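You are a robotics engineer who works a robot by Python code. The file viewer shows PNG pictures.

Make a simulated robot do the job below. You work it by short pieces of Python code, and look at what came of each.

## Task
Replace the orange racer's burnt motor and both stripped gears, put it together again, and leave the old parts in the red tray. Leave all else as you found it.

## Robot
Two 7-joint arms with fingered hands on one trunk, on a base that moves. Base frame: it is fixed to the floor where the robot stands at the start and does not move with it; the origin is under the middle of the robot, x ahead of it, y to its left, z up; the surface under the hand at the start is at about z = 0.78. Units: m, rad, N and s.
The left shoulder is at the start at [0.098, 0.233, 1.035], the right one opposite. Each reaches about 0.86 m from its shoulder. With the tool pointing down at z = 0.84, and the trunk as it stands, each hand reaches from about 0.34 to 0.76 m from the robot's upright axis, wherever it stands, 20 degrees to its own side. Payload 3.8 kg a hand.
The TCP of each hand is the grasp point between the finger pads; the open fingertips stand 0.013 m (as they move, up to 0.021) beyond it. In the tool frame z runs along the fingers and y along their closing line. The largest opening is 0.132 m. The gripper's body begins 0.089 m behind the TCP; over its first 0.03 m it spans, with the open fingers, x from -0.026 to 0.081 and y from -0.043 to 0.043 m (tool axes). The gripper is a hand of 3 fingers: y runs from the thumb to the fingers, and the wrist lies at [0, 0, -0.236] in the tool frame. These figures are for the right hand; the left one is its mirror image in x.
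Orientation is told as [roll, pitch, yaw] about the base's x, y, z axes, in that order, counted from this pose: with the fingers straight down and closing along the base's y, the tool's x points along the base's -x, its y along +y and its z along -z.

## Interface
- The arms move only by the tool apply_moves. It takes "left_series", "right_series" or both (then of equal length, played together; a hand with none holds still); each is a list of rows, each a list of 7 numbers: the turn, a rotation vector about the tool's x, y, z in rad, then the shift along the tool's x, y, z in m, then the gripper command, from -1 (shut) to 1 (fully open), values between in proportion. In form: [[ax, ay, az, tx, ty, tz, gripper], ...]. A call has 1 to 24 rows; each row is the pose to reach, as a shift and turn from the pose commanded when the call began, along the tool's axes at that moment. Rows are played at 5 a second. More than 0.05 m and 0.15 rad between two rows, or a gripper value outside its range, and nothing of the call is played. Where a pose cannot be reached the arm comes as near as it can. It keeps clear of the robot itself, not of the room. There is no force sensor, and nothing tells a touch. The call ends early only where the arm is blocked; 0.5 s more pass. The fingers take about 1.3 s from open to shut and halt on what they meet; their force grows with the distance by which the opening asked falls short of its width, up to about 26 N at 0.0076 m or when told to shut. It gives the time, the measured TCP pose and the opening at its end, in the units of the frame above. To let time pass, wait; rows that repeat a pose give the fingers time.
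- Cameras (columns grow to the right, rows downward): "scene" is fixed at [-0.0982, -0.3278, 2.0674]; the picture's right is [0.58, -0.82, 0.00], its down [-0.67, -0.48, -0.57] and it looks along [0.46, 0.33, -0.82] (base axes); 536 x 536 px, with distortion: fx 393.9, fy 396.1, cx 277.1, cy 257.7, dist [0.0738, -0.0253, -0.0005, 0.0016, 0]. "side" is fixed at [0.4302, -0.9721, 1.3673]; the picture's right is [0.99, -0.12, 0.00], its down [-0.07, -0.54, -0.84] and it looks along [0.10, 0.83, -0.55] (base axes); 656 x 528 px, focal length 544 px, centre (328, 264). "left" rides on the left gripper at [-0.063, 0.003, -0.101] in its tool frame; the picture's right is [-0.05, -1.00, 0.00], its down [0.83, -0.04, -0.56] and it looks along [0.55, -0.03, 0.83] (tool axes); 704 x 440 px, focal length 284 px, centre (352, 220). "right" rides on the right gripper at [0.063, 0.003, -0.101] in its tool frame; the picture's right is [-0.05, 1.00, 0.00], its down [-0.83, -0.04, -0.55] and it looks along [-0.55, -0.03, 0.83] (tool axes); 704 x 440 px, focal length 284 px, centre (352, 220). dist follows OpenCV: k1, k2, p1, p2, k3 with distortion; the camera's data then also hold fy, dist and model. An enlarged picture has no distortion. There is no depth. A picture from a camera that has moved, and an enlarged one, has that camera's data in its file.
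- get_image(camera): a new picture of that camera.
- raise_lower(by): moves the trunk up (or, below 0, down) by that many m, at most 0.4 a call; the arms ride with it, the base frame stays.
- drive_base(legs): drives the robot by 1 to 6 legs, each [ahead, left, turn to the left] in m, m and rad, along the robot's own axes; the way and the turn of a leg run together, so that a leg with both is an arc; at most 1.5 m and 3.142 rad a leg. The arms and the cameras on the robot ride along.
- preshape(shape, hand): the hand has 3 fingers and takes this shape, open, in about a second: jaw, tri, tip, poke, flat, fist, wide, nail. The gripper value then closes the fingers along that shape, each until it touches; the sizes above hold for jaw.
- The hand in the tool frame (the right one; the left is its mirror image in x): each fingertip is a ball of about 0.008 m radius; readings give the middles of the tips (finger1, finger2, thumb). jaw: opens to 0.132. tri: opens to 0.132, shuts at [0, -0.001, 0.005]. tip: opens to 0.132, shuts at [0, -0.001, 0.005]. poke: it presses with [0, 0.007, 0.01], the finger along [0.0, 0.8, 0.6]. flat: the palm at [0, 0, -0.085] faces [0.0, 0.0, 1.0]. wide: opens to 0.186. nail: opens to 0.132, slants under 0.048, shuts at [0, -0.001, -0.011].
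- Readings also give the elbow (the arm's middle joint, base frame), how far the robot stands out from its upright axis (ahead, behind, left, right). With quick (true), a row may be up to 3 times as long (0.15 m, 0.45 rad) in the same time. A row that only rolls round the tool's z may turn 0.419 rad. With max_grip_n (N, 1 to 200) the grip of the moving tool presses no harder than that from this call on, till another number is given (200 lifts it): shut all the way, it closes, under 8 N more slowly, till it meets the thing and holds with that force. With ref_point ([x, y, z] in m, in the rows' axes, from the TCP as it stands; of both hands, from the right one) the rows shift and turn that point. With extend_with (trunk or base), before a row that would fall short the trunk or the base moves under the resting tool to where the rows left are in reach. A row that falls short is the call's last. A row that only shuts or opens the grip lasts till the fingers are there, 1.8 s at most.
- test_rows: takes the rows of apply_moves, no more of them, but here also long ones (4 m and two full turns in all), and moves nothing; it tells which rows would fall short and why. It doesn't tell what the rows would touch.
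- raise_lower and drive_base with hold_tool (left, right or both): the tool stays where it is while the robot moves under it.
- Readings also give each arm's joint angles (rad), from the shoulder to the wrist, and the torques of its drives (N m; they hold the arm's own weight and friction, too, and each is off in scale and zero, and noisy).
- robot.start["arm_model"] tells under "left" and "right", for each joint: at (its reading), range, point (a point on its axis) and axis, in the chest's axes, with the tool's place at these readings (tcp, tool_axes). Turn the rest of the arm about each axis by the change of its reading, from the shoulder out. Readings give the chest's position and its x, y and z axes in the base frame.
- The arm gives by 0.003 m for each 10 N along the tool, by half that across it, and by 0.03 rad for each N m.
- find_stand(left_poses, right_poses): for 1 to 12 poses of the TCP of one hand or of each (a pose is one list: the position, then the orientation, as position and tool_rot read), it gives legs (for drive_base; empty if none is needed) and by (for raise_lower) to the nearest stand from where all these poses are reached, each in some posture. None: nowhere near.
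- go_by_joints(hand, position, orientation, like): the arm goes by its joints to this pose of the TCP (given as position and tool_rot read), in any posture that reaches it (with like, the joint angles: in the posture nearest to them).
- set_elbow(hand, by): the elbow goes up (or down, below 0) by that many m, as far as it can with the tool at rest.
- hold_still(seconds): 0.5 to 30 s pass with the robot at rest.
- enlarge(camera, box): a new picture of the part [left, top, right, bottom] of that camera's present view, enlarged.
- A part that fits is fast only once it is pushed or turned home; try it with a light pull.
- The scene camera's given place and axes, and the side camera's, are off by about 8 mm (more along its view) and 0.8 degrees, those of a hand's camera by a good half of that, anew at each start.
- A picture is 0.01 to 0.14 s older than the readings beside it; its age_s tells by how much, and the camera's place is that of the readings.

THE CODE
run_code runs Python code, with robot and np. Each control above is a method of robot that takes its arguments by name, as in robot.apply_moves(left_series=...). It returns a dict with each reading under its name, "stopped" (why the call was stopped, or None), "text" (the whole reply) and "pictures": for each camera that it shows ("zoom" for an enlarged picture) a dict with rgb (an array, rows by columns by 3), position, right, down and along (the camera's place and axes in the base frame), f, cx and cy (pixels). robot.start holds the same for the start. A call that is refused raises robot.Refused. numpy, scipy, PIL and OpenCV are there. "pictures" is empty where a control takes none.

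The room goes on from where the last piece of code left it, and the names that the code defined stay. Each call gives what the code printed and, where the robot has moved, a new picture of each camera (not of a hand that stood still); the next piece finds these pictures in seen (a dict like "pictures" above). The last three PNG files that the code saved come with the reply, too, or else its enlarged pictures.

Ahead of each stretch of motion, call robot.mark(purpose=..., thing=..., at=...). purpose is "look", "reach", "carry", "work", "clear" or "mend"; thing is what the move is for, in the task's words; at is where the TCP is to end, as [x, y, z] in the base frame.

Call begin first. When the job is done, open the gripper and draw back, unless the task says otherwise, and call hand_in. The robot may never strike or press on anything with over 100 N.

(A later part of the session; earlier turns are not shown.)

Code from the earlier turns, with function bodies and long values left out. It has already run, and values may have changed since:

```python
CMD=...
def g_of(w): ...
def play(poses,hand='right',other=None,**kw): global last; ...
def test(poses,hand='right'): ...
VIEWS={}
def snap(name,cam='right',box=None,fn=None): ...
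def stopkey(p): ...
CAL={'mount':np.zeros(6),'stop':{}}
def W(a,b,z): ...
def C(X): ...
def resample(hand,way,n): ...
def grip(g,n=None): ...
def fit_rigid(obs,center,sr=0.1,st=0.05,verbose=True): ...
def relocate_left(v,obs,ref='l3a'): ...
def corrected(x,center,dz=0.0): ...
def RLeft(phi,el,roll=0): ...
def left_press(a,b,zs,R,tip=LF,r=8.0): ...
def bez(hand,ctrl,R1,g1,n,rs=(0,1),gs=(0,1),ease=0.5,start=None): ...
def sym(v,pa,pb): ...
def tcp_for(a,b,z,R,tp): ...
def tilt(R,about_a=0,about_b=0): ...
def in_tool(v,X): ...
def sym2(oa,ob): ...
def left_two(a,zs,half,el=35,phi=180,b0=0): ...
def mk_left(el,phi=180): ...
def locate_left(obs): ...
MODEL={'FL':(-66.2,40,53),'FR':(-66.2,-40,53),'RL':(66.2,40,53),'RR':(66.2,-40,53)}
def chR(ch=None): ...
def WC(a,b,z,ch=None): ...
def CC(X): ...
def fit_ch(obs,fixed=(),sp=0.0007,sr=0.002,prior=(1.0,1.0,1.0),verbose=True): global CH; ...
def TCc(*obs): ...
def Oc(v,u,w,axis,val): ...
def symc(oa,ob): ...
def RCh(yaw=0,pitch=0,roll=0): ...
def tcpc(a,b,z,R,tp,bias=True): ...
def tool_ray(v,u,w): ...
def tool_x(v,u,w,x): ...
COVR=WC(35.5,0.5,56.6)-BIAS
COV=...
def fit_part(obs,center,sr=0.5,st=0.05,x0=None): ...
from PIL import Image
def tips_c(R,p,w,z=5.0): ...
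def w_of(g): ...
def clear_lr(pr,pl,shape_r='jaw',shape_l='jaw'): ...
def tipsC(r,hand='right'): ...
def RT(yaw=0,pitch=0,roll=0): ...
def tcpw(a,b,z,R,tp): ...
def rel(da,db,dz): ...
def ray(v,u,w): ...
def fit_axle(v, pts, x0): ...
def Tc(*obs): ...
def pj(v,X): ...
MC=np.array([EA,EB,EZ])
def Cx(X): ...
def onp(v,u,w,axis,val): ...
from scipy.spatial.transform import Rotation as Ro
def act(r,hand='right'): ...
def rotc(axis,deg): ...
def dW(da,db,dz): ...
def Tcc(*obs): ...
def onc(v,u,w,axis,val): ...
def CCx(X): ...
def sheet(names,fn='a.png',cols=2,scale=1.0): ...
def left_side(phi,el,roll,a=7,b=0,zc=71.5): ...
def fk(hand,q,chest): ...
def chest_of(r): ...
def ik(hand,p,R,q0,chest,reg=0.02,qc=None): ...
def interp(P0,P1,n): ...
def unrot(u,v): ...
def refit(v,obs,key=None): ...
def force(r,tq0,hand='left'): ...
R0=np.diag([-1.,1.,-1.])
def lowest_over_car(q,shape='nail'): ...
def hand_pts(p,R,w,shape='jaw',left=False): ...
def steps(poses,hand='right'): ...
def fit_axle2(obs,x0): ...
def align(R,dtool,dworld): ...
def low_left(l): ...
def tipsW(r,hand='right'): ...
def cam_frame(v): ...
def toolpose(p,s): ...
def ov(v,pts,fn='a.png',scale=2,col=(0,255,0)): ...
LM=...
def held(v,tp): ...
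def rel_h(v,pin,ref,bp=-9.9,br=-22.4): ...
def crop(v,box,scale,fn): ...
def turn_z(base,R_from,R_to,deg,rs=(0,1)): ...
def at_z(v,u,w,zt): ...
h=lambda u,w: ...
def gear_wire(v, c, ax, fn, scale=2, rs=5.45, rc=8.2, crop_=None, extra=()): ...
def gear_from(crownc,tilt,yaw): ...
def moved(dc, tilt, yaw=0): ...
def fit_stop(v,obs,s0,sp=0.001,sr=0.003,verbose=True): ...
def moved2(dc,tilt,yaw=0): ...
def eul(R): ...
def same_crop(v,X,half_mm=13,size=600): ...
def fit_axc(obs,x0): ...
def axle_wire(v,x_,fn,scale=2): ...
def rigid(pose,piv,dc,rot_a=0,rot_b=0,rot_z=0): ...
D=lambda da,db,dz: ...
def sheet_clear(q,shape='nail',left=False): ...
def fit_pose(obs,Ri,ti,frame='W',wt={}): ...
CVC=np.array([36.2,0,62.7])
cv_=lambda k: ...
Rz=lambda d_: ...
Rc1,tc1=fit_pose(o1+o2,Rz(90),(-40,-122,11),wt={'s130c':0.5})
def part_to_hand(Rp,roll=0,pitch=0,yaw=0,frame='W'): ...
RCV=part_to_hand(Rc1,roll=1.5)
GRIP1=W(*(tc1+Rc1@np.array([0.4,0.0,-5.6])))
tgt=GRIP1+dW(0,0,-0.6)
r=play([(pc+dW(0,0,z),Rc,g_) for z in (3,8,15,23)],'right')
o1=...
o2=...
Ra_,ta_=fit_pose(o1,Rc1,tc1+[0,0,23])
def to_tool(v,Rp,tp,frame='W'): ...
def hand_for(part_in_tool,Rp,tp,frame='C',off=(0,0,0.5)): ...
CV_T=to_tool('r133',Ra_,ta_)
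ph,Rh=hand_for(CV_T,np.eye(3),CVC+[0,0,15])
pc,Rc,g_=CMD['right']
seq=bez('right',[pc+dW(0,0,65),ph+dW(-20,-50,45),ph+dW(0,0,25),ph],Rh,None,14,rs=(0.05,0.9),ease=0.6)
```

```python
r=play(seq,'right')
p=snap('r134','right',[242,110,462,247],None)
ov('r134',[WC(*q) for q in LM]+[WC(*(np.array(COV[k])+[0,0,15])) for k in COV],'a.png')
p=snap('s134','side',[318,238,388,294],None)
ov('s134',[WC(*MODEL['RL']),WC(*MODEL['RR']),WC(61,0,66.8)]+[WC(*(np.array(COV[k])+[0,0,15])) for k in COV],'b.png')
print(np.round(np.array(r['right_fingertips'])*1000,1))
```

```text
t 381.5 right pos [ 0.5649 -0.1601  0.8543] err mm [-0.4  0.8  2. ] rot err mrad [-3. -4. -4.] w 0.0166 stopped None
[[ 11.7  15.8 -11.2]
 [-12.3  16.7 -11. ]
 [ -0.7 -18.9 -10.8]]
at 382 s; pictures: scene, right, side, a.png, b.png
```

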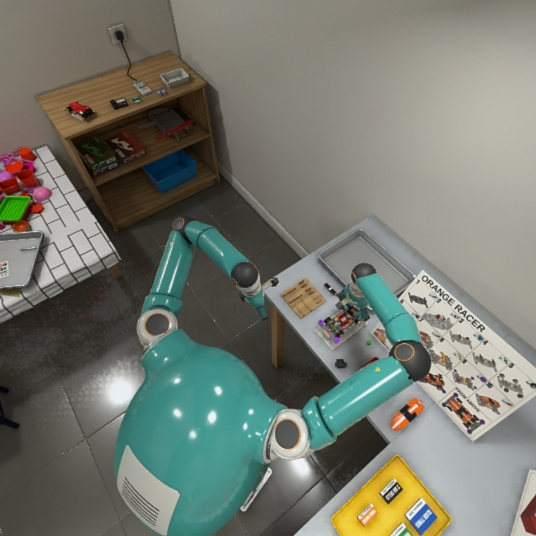

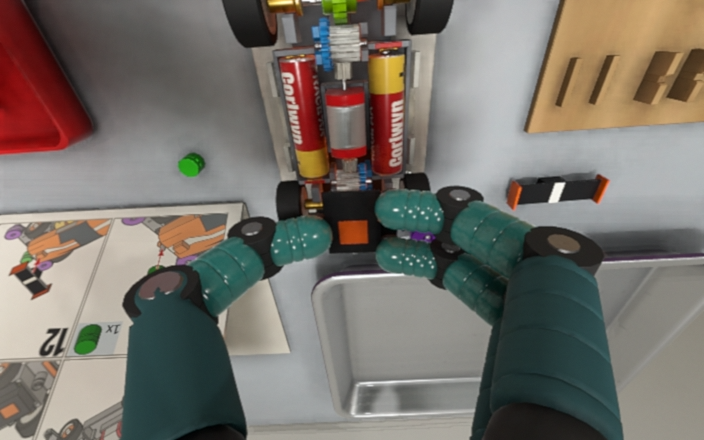

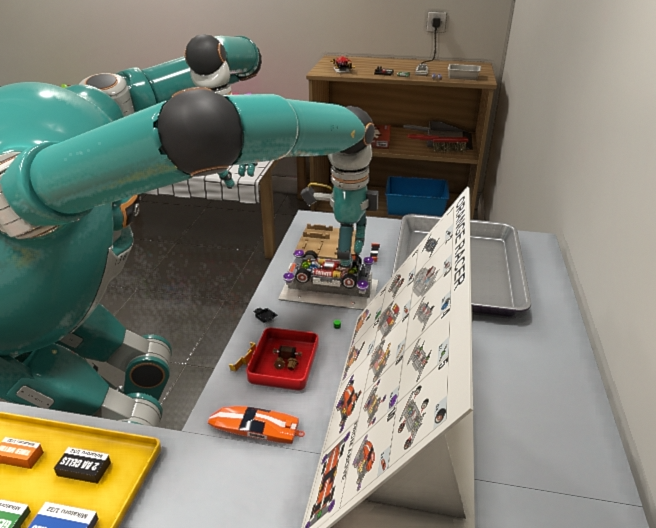

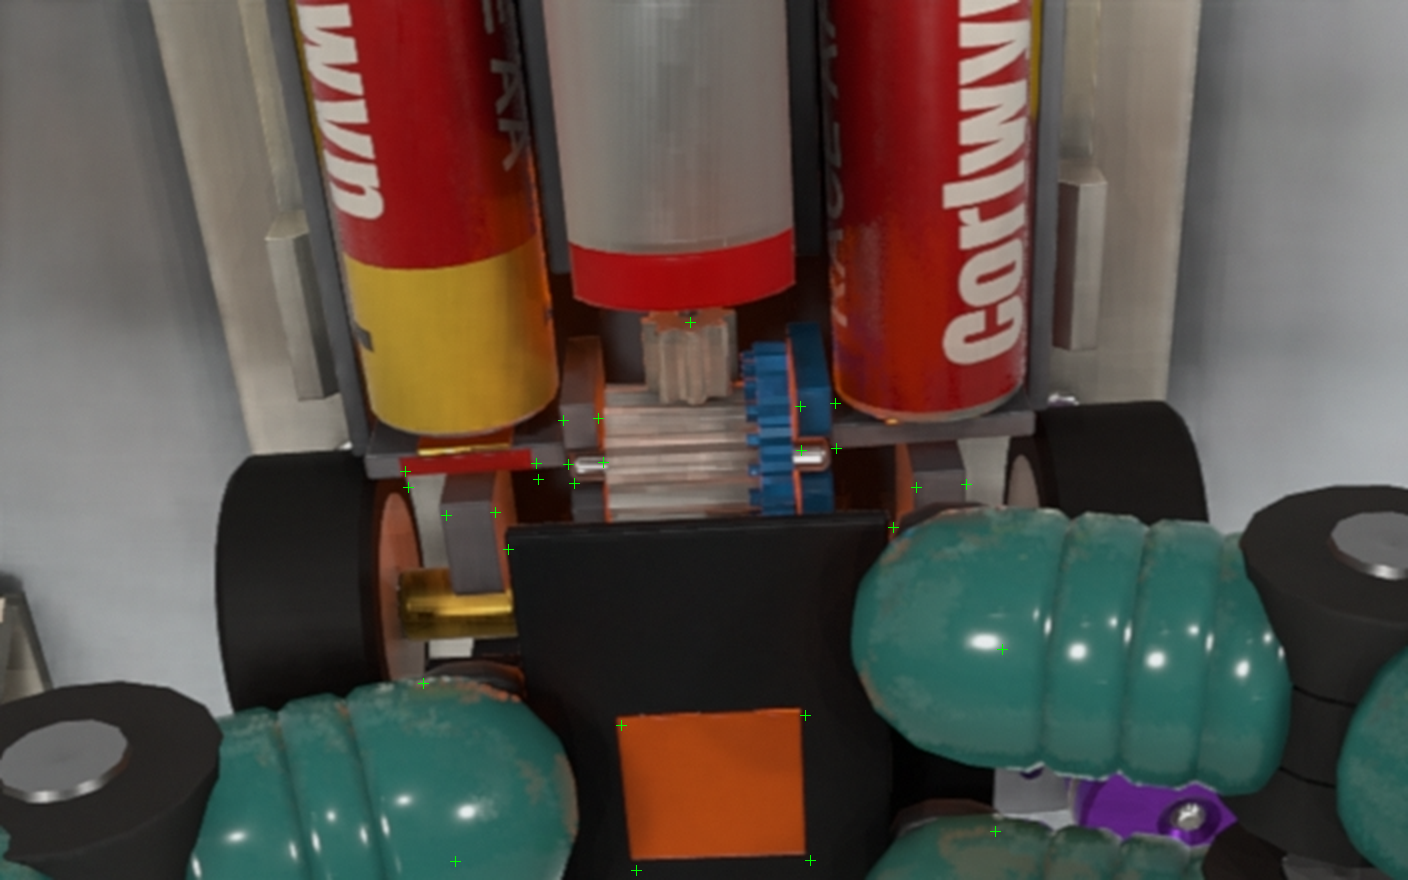

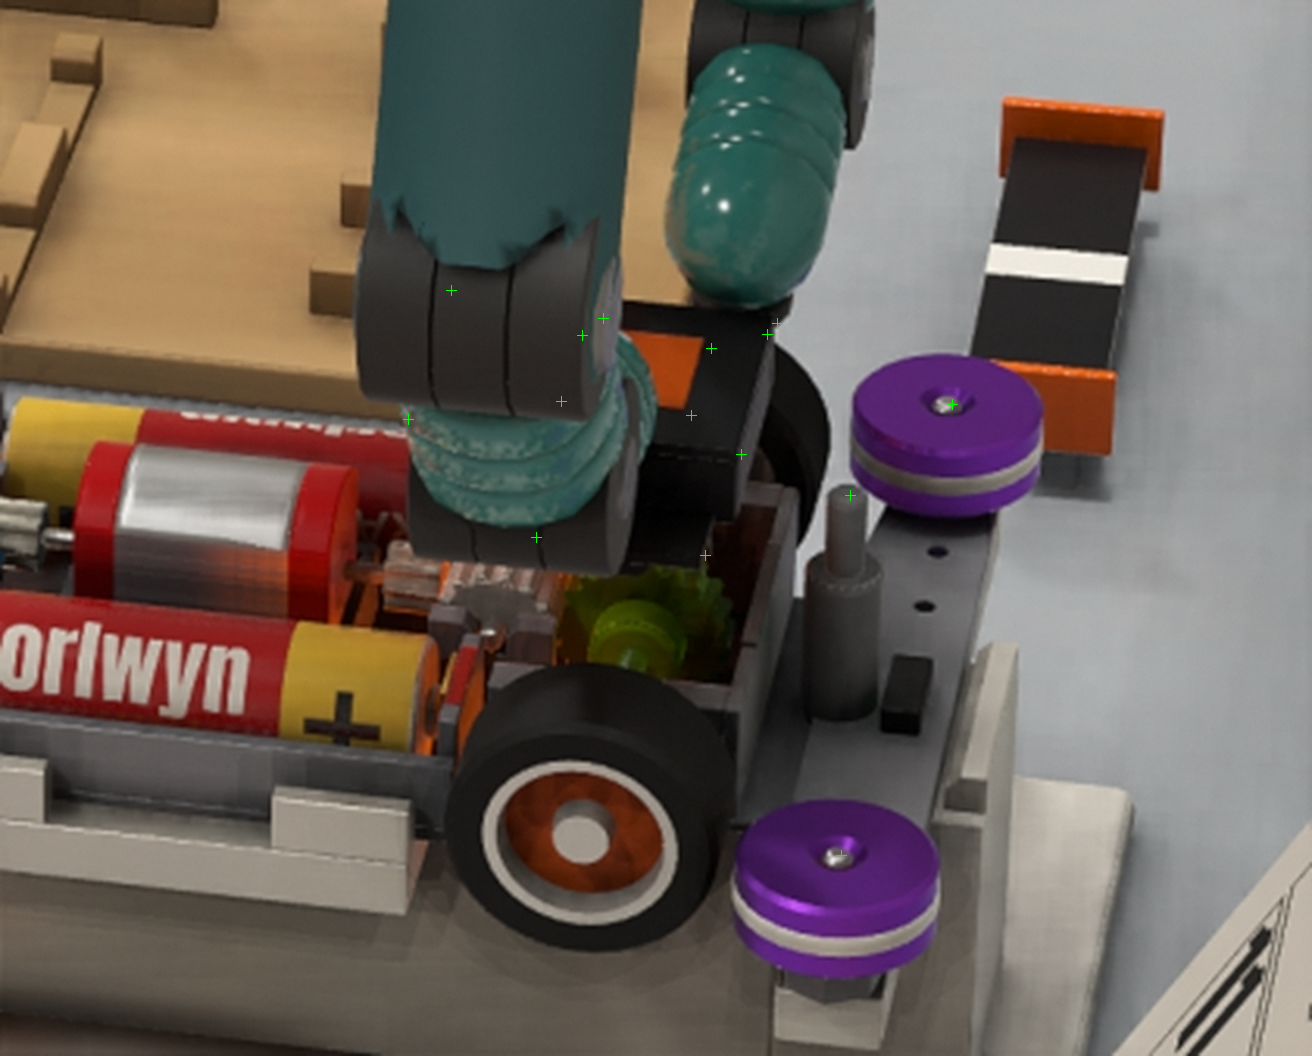

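```python
obs=[('r134',m,*h(u,w)) for m,u,w in [((26.9,-22.4,53),399,458),((28.3,-22.4,53),402,473),((28.3,-12.6,53),532,466),((26.9,-12.6,53),531,450),((30.6,-19.8,53.5),443,507),((30.6,-16,53.5),491,504),((30.6,16,53.5),912,476),((30.6,19.8,53.5),963,472),('RL',1188,816),((23.1,7.4,53.9),795,392),((23.1,10,53.9),830,389)]]
obs+=[('s134',m,*h(u,w)) for m,u,w in [('RL',945,403),('RR',837,857),((61,0,66.8),848,493)]]
fit_ch(obs,[],prior=(0.7,0.7,0.6))
o1=[('r134',cv_(k),*h(u,w)) for k,u,w in [('FR',507,541),('FL',889,523),('s1',617,717),('s2',801,708),('s3',806,852),('s4',631,859)]]
o2=[('s134',cv_(k),*h(u,w)) for k,u,w in [('s3',703,338),('s4',687,408),('RR',738,457)]]
_=fit_pose(o1,np.eye(3),CVC+[0,0,15],'C'); Rb_,tb_=fit_pose(o1+o2,np.eye(3),CVC+[0,0,15],'C',wt={'s134':0.5})
pt,Rt=toolpose(VIEWS['r134'],CAL['stop'][stopkey(VIEWS['r134'])]); print(np.round(CCx(pt+Rt@CV_T[1]/1000),2),np.round(Ro.from_matrix(chR().T@Rt@CV_T[0]).as_euler('ZYX',degrees=True),1))
```

```text
chassis [-0.59 -0.06  0.16] res [ 1.  1.  1.  1.  0.  1. -0.  0. -1. -2.  0. -2. -0. -1. -0. -1.  0.  2. -0.  0.  0.  0.  1.  0.  1. -1. -1.  1.]
  right rot mrad [ 0.5 -0.7 -0.3] shift [0.41 0.2  0.49]
t [37.02 -0.04 77.25] zyx [-0.6  0.6  0.8] res [-0.  0.  0. -0.  0. -0. -0.  0. -0. -0.  0.  0.]
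t [36.21  0.01 78.41] zyx [-0.4  1.4  1.3] res [-2. -0.  1. -0. -0. -0.  1.  0.  0.  0.  0.  0.  1.  1. -0.  1. -0. -1.]
[37.07  0.25 77.69] [-0.3 -0.   0. ]
at 382 s; pictures: none, as the robot has not moved
```

```python
cen=np.array([36.7,0.05,78.0])
q=rigid(CMD['right'],cen,np.array([36.2,0,65.2])-cen,rot_a=-0.8,rot_z=0.45,rot_b=-0.8)
r=play(bez('right',[q[0]+dW(0,0,7),q[0]],q[1],None,5,rs=(0,0.5)),'right'); r0_=r
p=snap('r135','right',[242,120,462,257],None); CAL['stop'][stopkey(p)]=CAL['stop'][stopkey(VIEWS['r134'])].copy()
ov('r135',[WC(*q) for q in LM]+[WC(*(np.array(COV[k])+[0,0,2.5])) for k in COV],'a.png')
p=snap('s135','side',[328,248,378,288],None)
ov('s135',[WC(*MODEL['RL']),WC(*MODEL['RR']),WC(61,0,66.8)]+[WC(*(np.array(COV[k])+[0,0,2.5])) for k in COV],'b.png')
print(np.round(np.array(r['right_fingertips'])*1000,1))
```

```text
t 382.9 right pos [ 0.5638 -0.1599  0.8407] err mm [-1.   1.   1.2] rot err mrad [-1.  2. -4.] w 0.0166 stopped None
[[ 11.7  15.8 -11.2]
 [-12.3  16.7 -11. ]
 [ -0.7 -18.9 -10.8]]
at 383 s; pictures: scene, right, side, a.png, b.png
```

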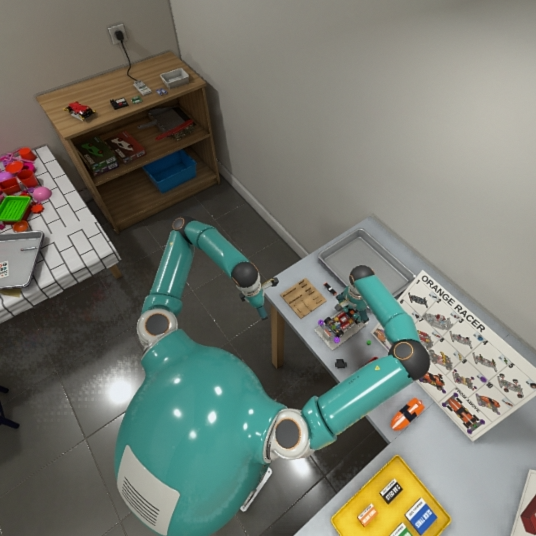

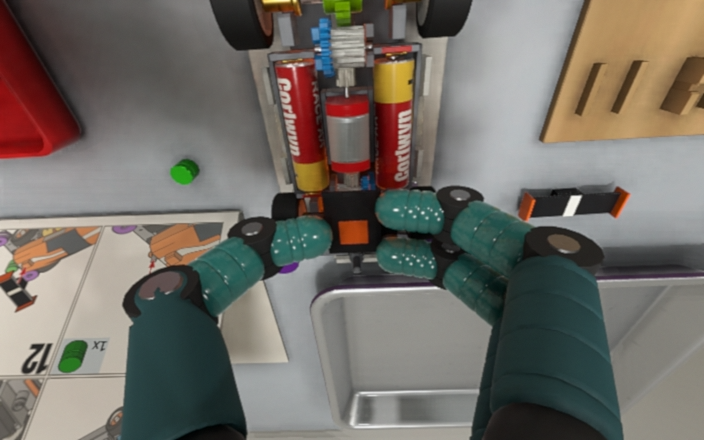

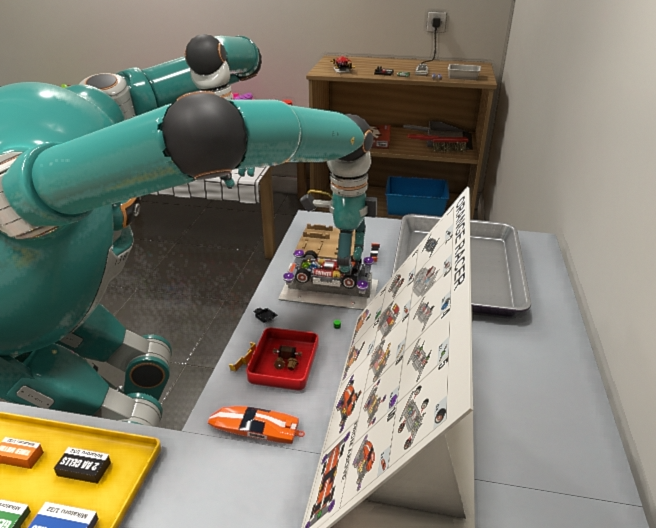

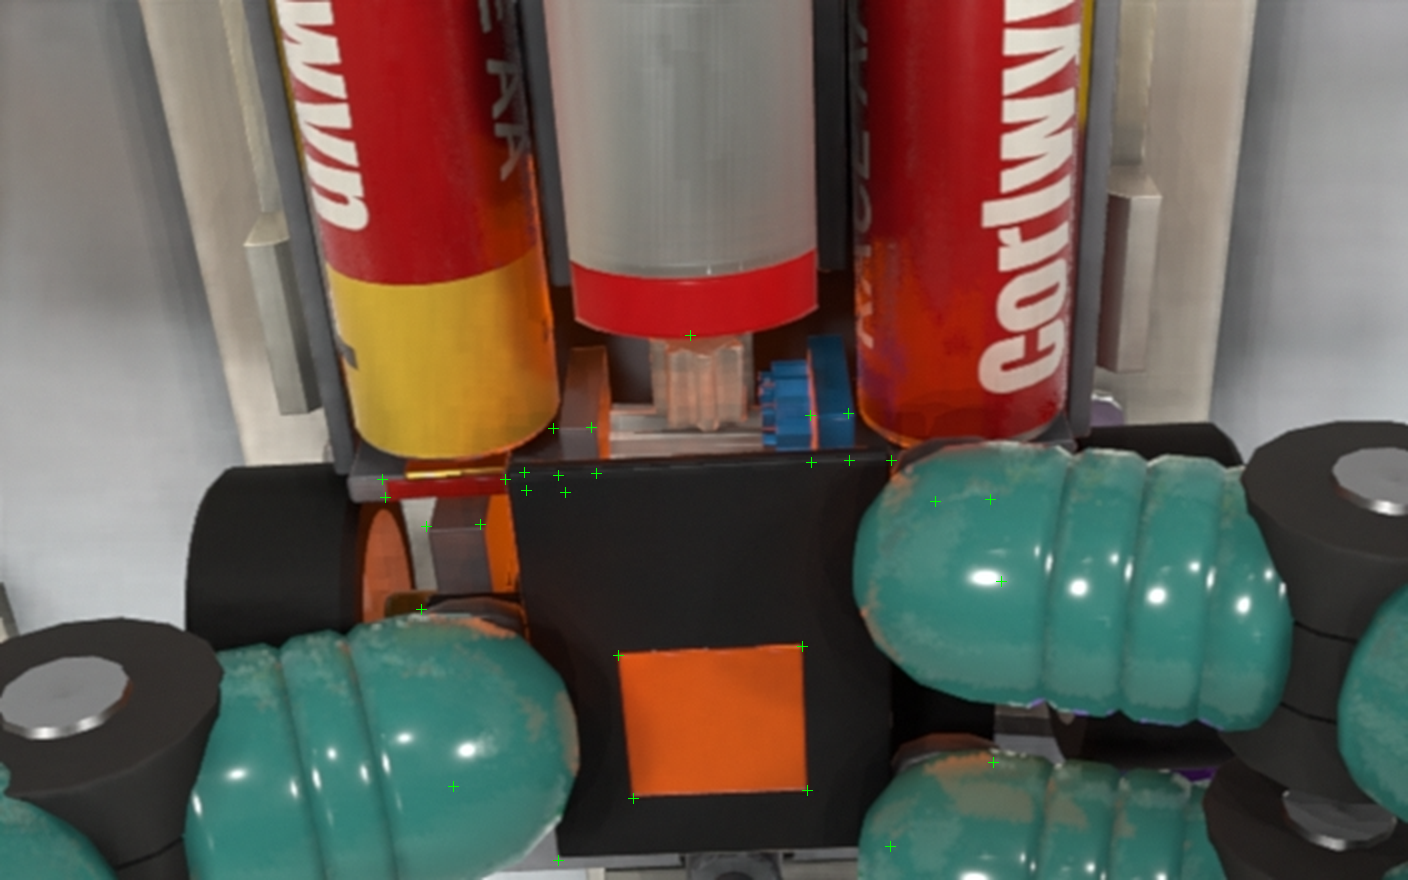

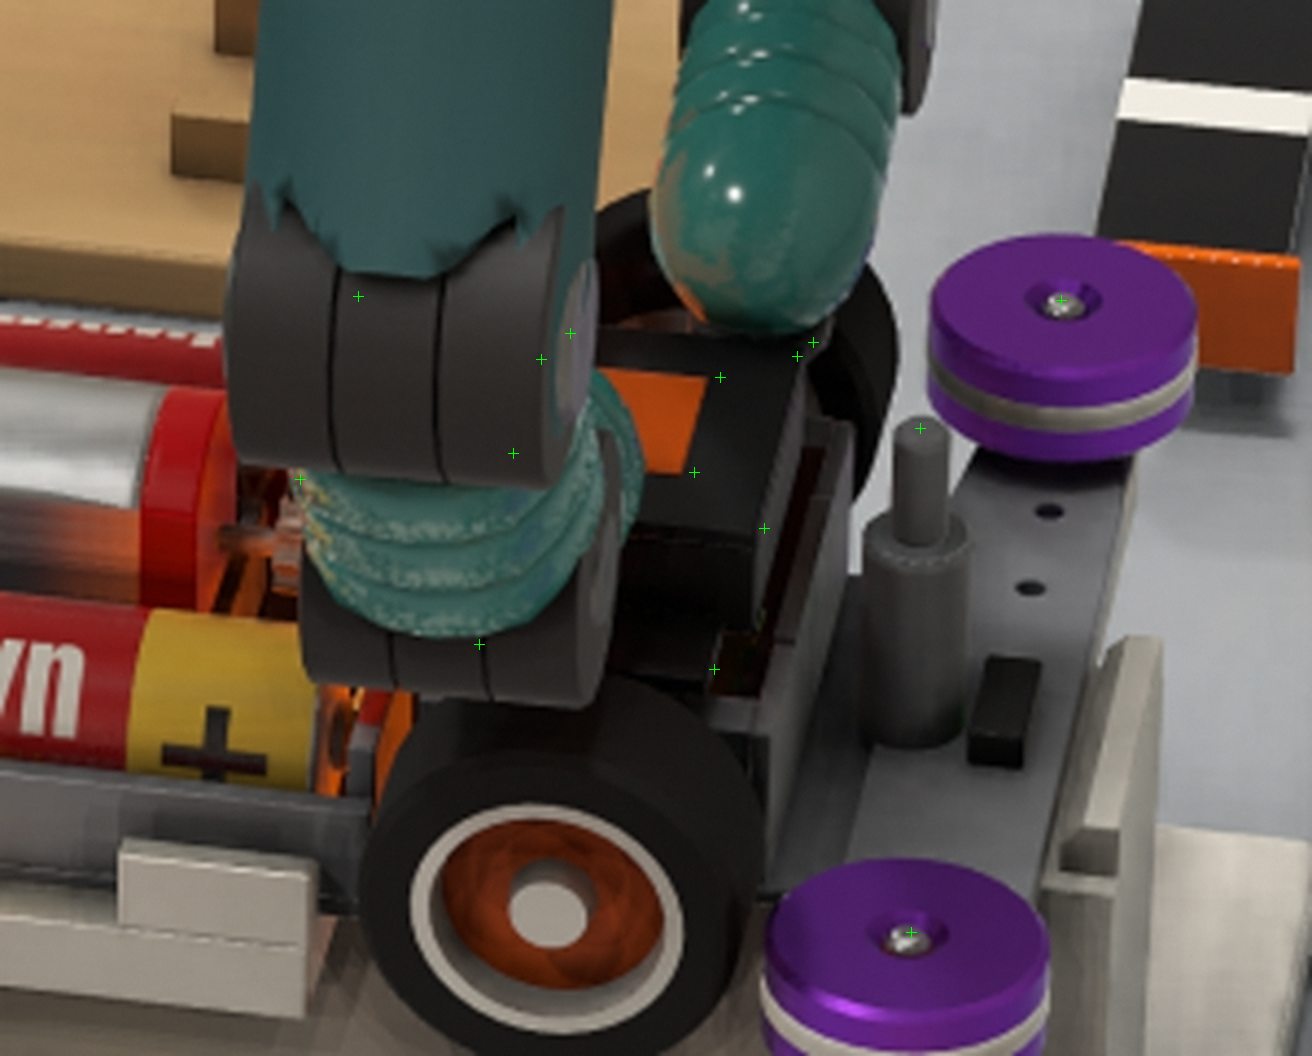

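```python
X=WC(50,0,60)
im=Image.new('RGB',(1800,1200))
for i,k in enumerate(['s45','s46','s47','s48','s49','s135']): im.paste(same_crop(k,X,20,600),(600*(i%3),600*(i//3)))
im.save('a.png')
```

```text
at 383 s; pictures: a.png
```

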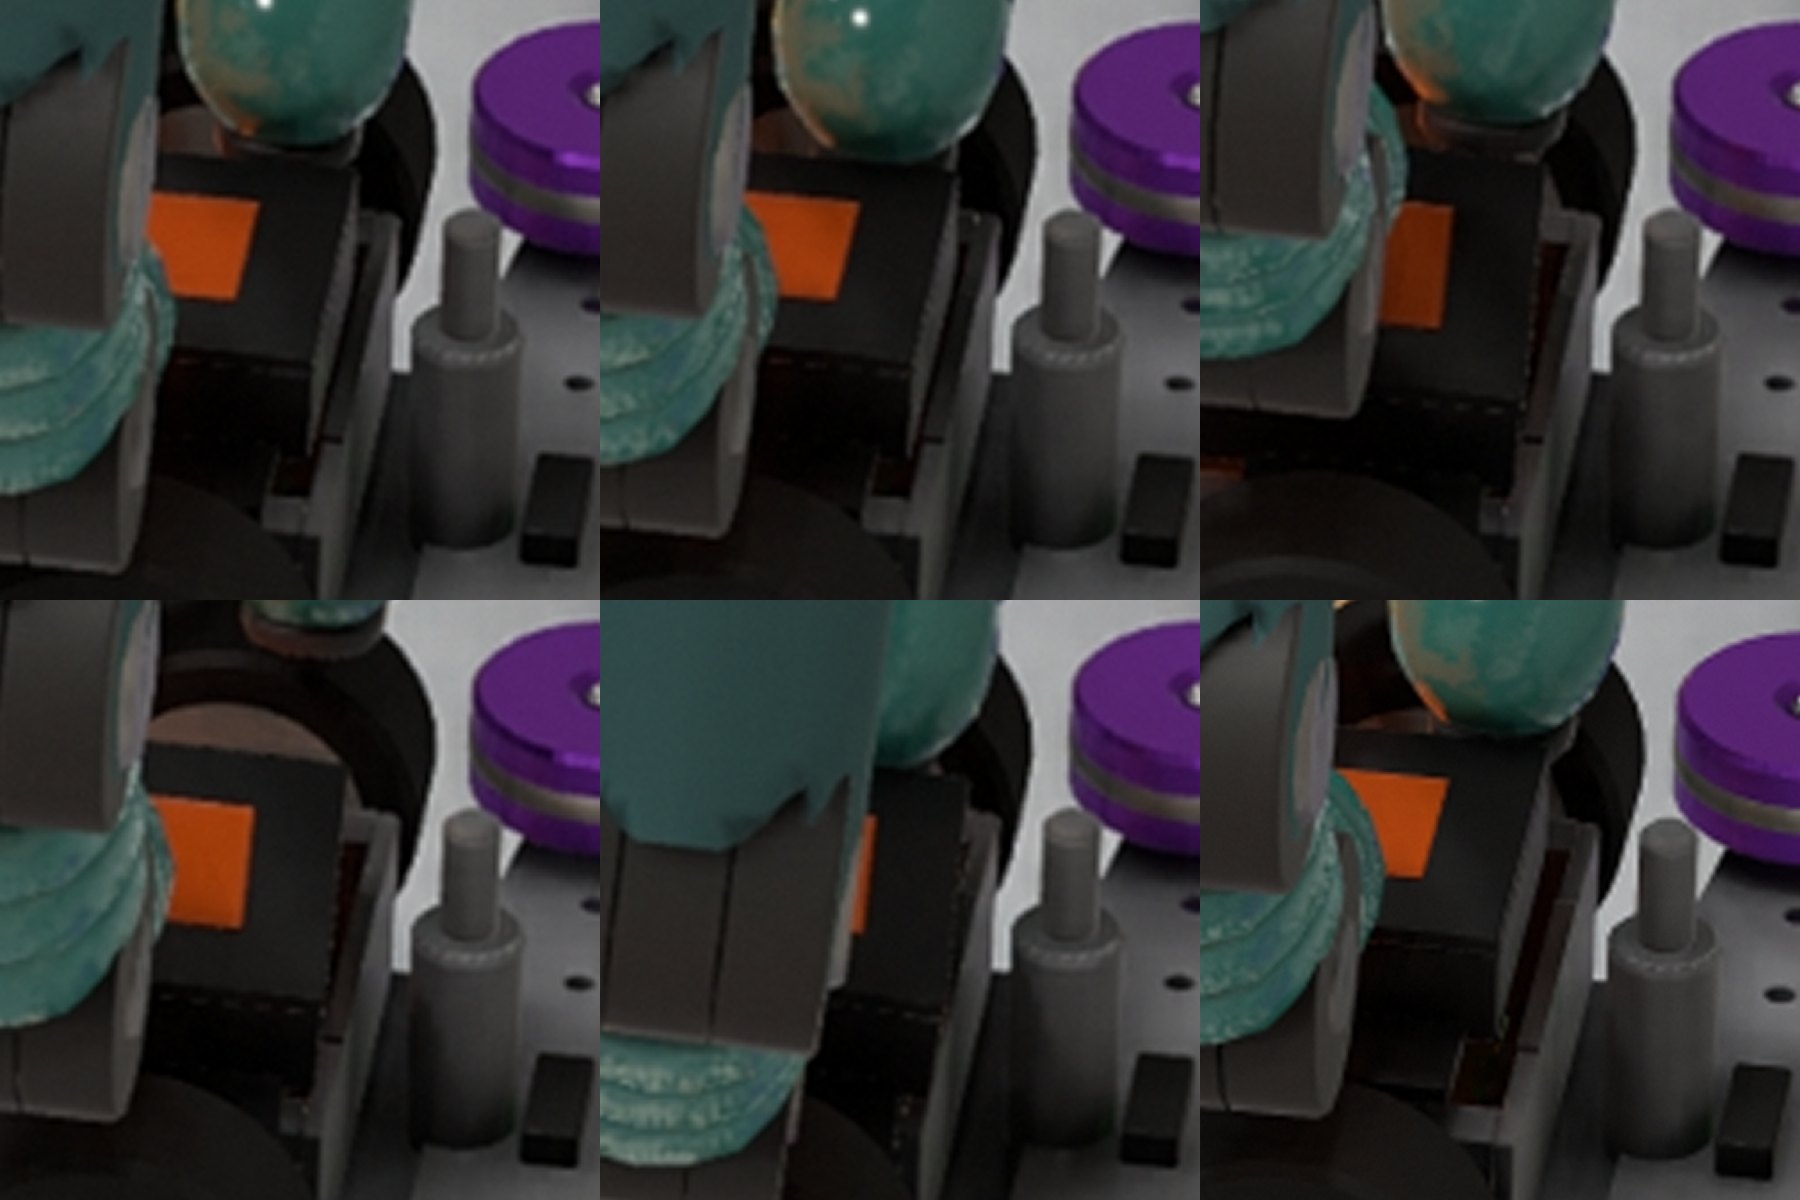

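```python
pc,Rc,g_=CMD['right']; SEATC=pc+D(0.6,0.3,-2.5)
robot.mark(purpose='work',thing='rear gear cover, pressed home',at=list(SEATC))
seq=[(pc+D(0.6,0.3,-z),Rc,g_) for z in (0.3,1.5,3,5,7,9)]
r=play(seq,'right')
print(force(r,np.array(r0_['right_joint torques']),'right'),np.round(np.array(r['right_fingertips'])*1000,1))
p=snap('r136','right',[242,120,462,257],'b.png')
p=snap('s136','side',[328,248,378,288],None)
im=Image.new('RGB',(1800,600))
for i,k in enumerate(['s45','s135','s136']): im.paste(same_crop(k,X,20,600),(600*i,0))
im.save('a.png')
```

```text
t 384.3 right pos [ 0.5644 -0.1602  0.8366] err mm [-1.1  0.5  6.1] rot err mrad [ 2. -1. -3.] w 0.0178 stopped None
[-1.7  1.6 -8. ] [[ 11.7  15.8 -11.2]
 [-12.3  16.7 -11. ]
 [  0.3 -19.5 -12.4]]
at 384 s; pictures: scene, right, side, b.png, a.png
```

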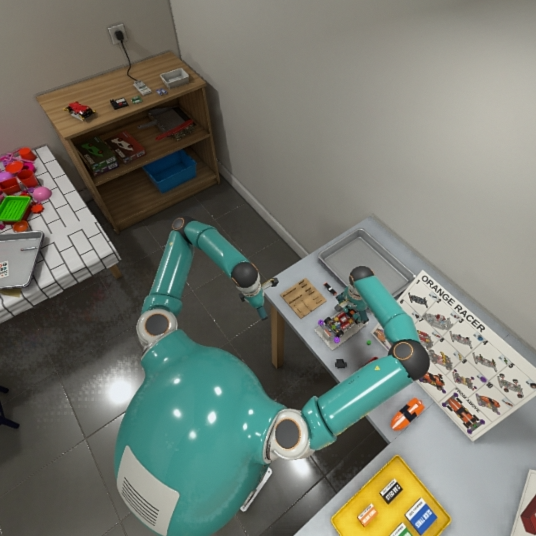

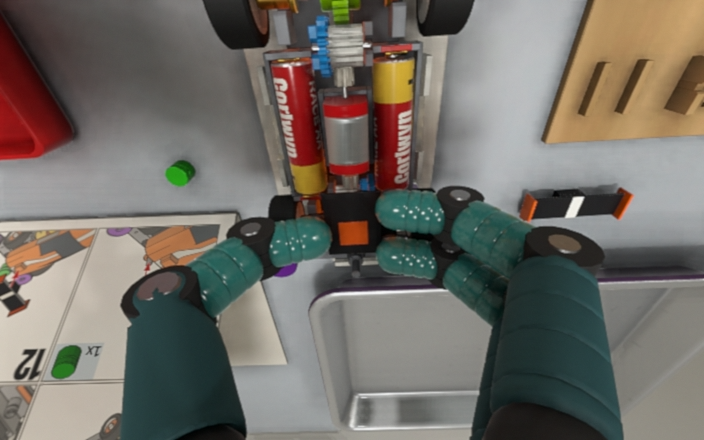

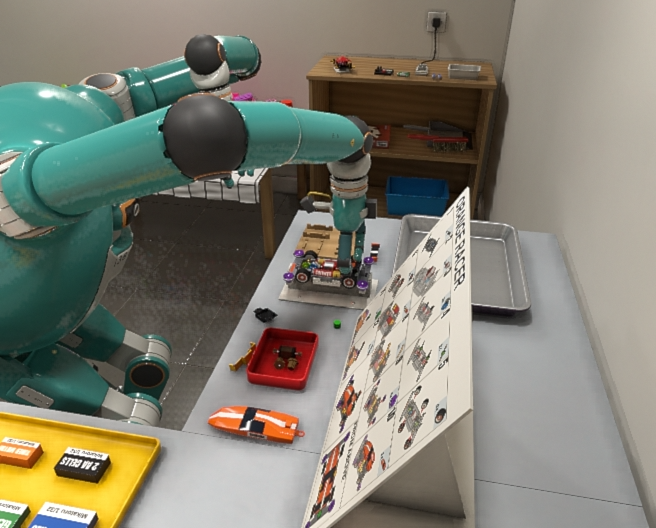

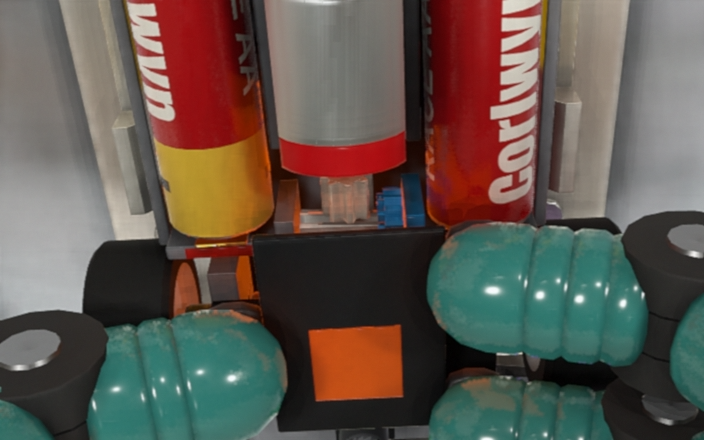

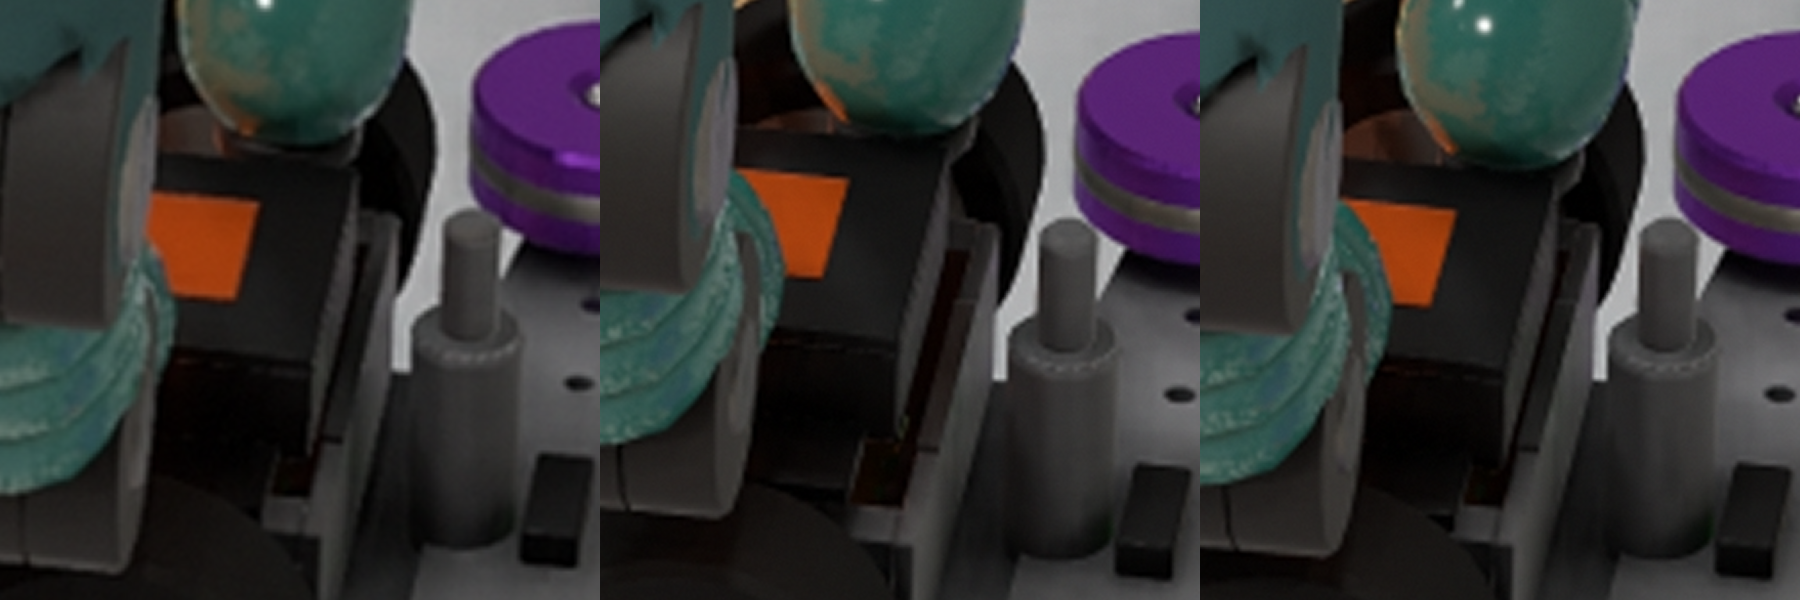

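```python
r=play([(SEATC+D(0,0,z),Rc,g_) for z in (-2.5,0.5,2.5)],'right')
print(force(r,np.array(r0_['right_joint torques']),'right'),np.round(np.array(r['right_fingertips'])*1000,1))
p=snap('r137','right',[242,120,462,257],'b.png')
p=snap('s137','side',[328,248,378,288],None)
im=Image.new('RGB',(1312,528))
for i,k in enumerate(['s136','s137']): im.paste(Image.fromarray(VIEWS[k]['rgb']),(656*i,0))
im.save('a.png')
```

```text
t 385.2 right pos [ 0.5651 -0.1597  0.8405] err mm [-0.4  1.   1. ] rot err mrad [ 0.  4. -3.] w 0.0165 stopped None
[-0.7  0.2  1.9] [[ 11.7  15.8 -11.2]
 [-12.3  16.7 -11. ]
 [  0.3 -19.5 -12.4]]
at 385 s; pictures: scene, right, side, b.png, a.png
```

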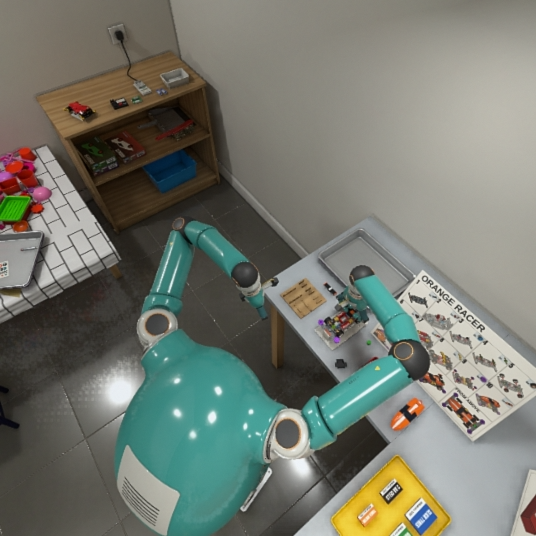

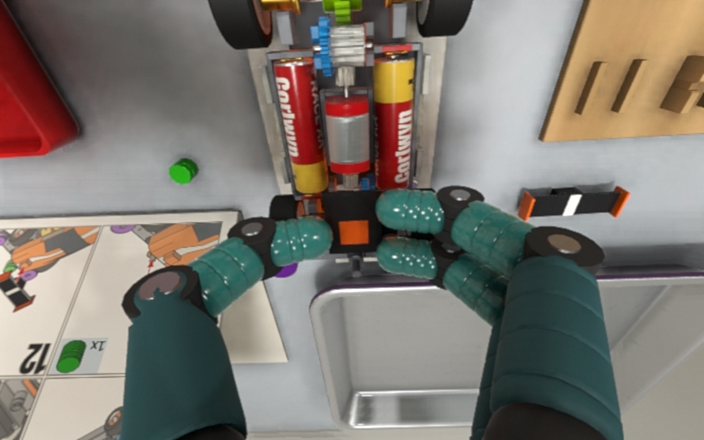

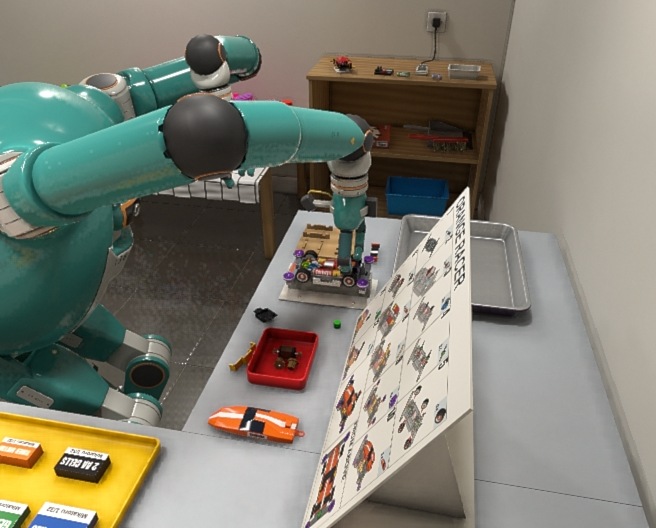

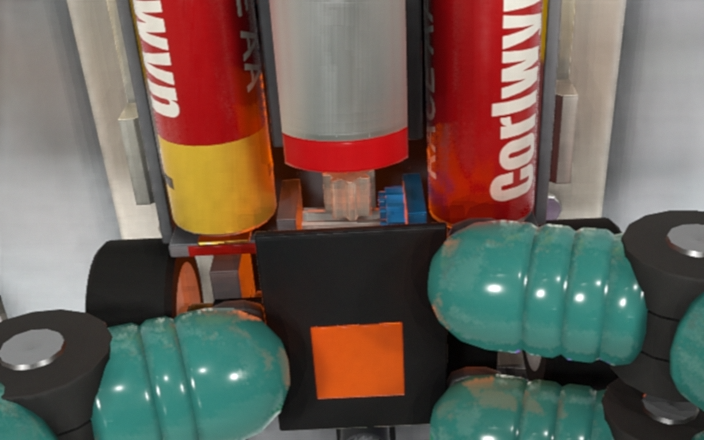

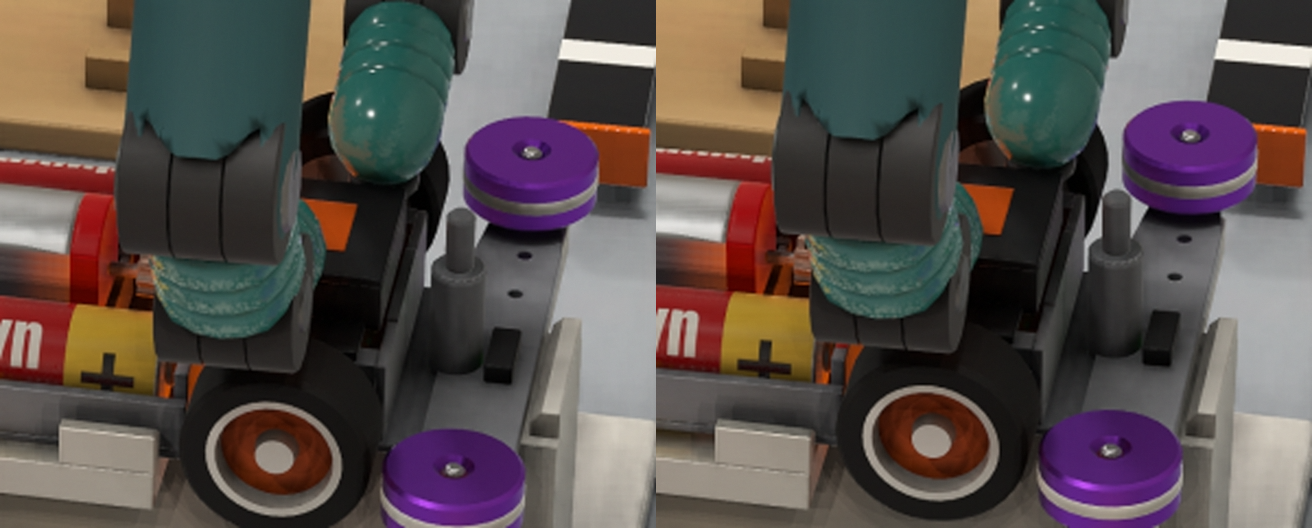

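```python
robot.mark(purpose='clear',thing='rear gear cover',at=list(SEATC+D(0,0,30)))
g32=g_of(0.032)
r=play([(SEATC+D(0,0,0.8),Rc,g_),(SEATC+D(0,0,-0.5),Rc,g_),(SEATC+D(0,0,-0.5),Rc,g32)]+[(SEATC+D(0,0,z),Rc,g32) for z in (4,14,30)],'right')
p=snap('r138','right',[242,100,462,237],'a.png')
p=snap('s138u','side',[250,303,282,329],None)
Image.fromarray(np.clip((VIEWS['s138u']['rgb']/255.)**0.5*300,0,255).astype('uint8')).resize((1312,1056),Image.LANCZOS).save('b.png')
Image.fromarray(np.clip((VIEWS['r130c']['rgb'][0:290,20:380]/255.)**0.5*330,0,255).astype('uint8')).resize((1440,1160),Image.LANCZOS).save('c.png')
```

```text
t 387.9 right pos [ 0.5653 -0.1608  0.8682] err mm [-0.2 -0.1  1.2] rot err mrad [ 1.  2. -4.] w 0.0313 stopped None
at 388 s; pictures: scene, right, side, a.png, b.png, c.png
```

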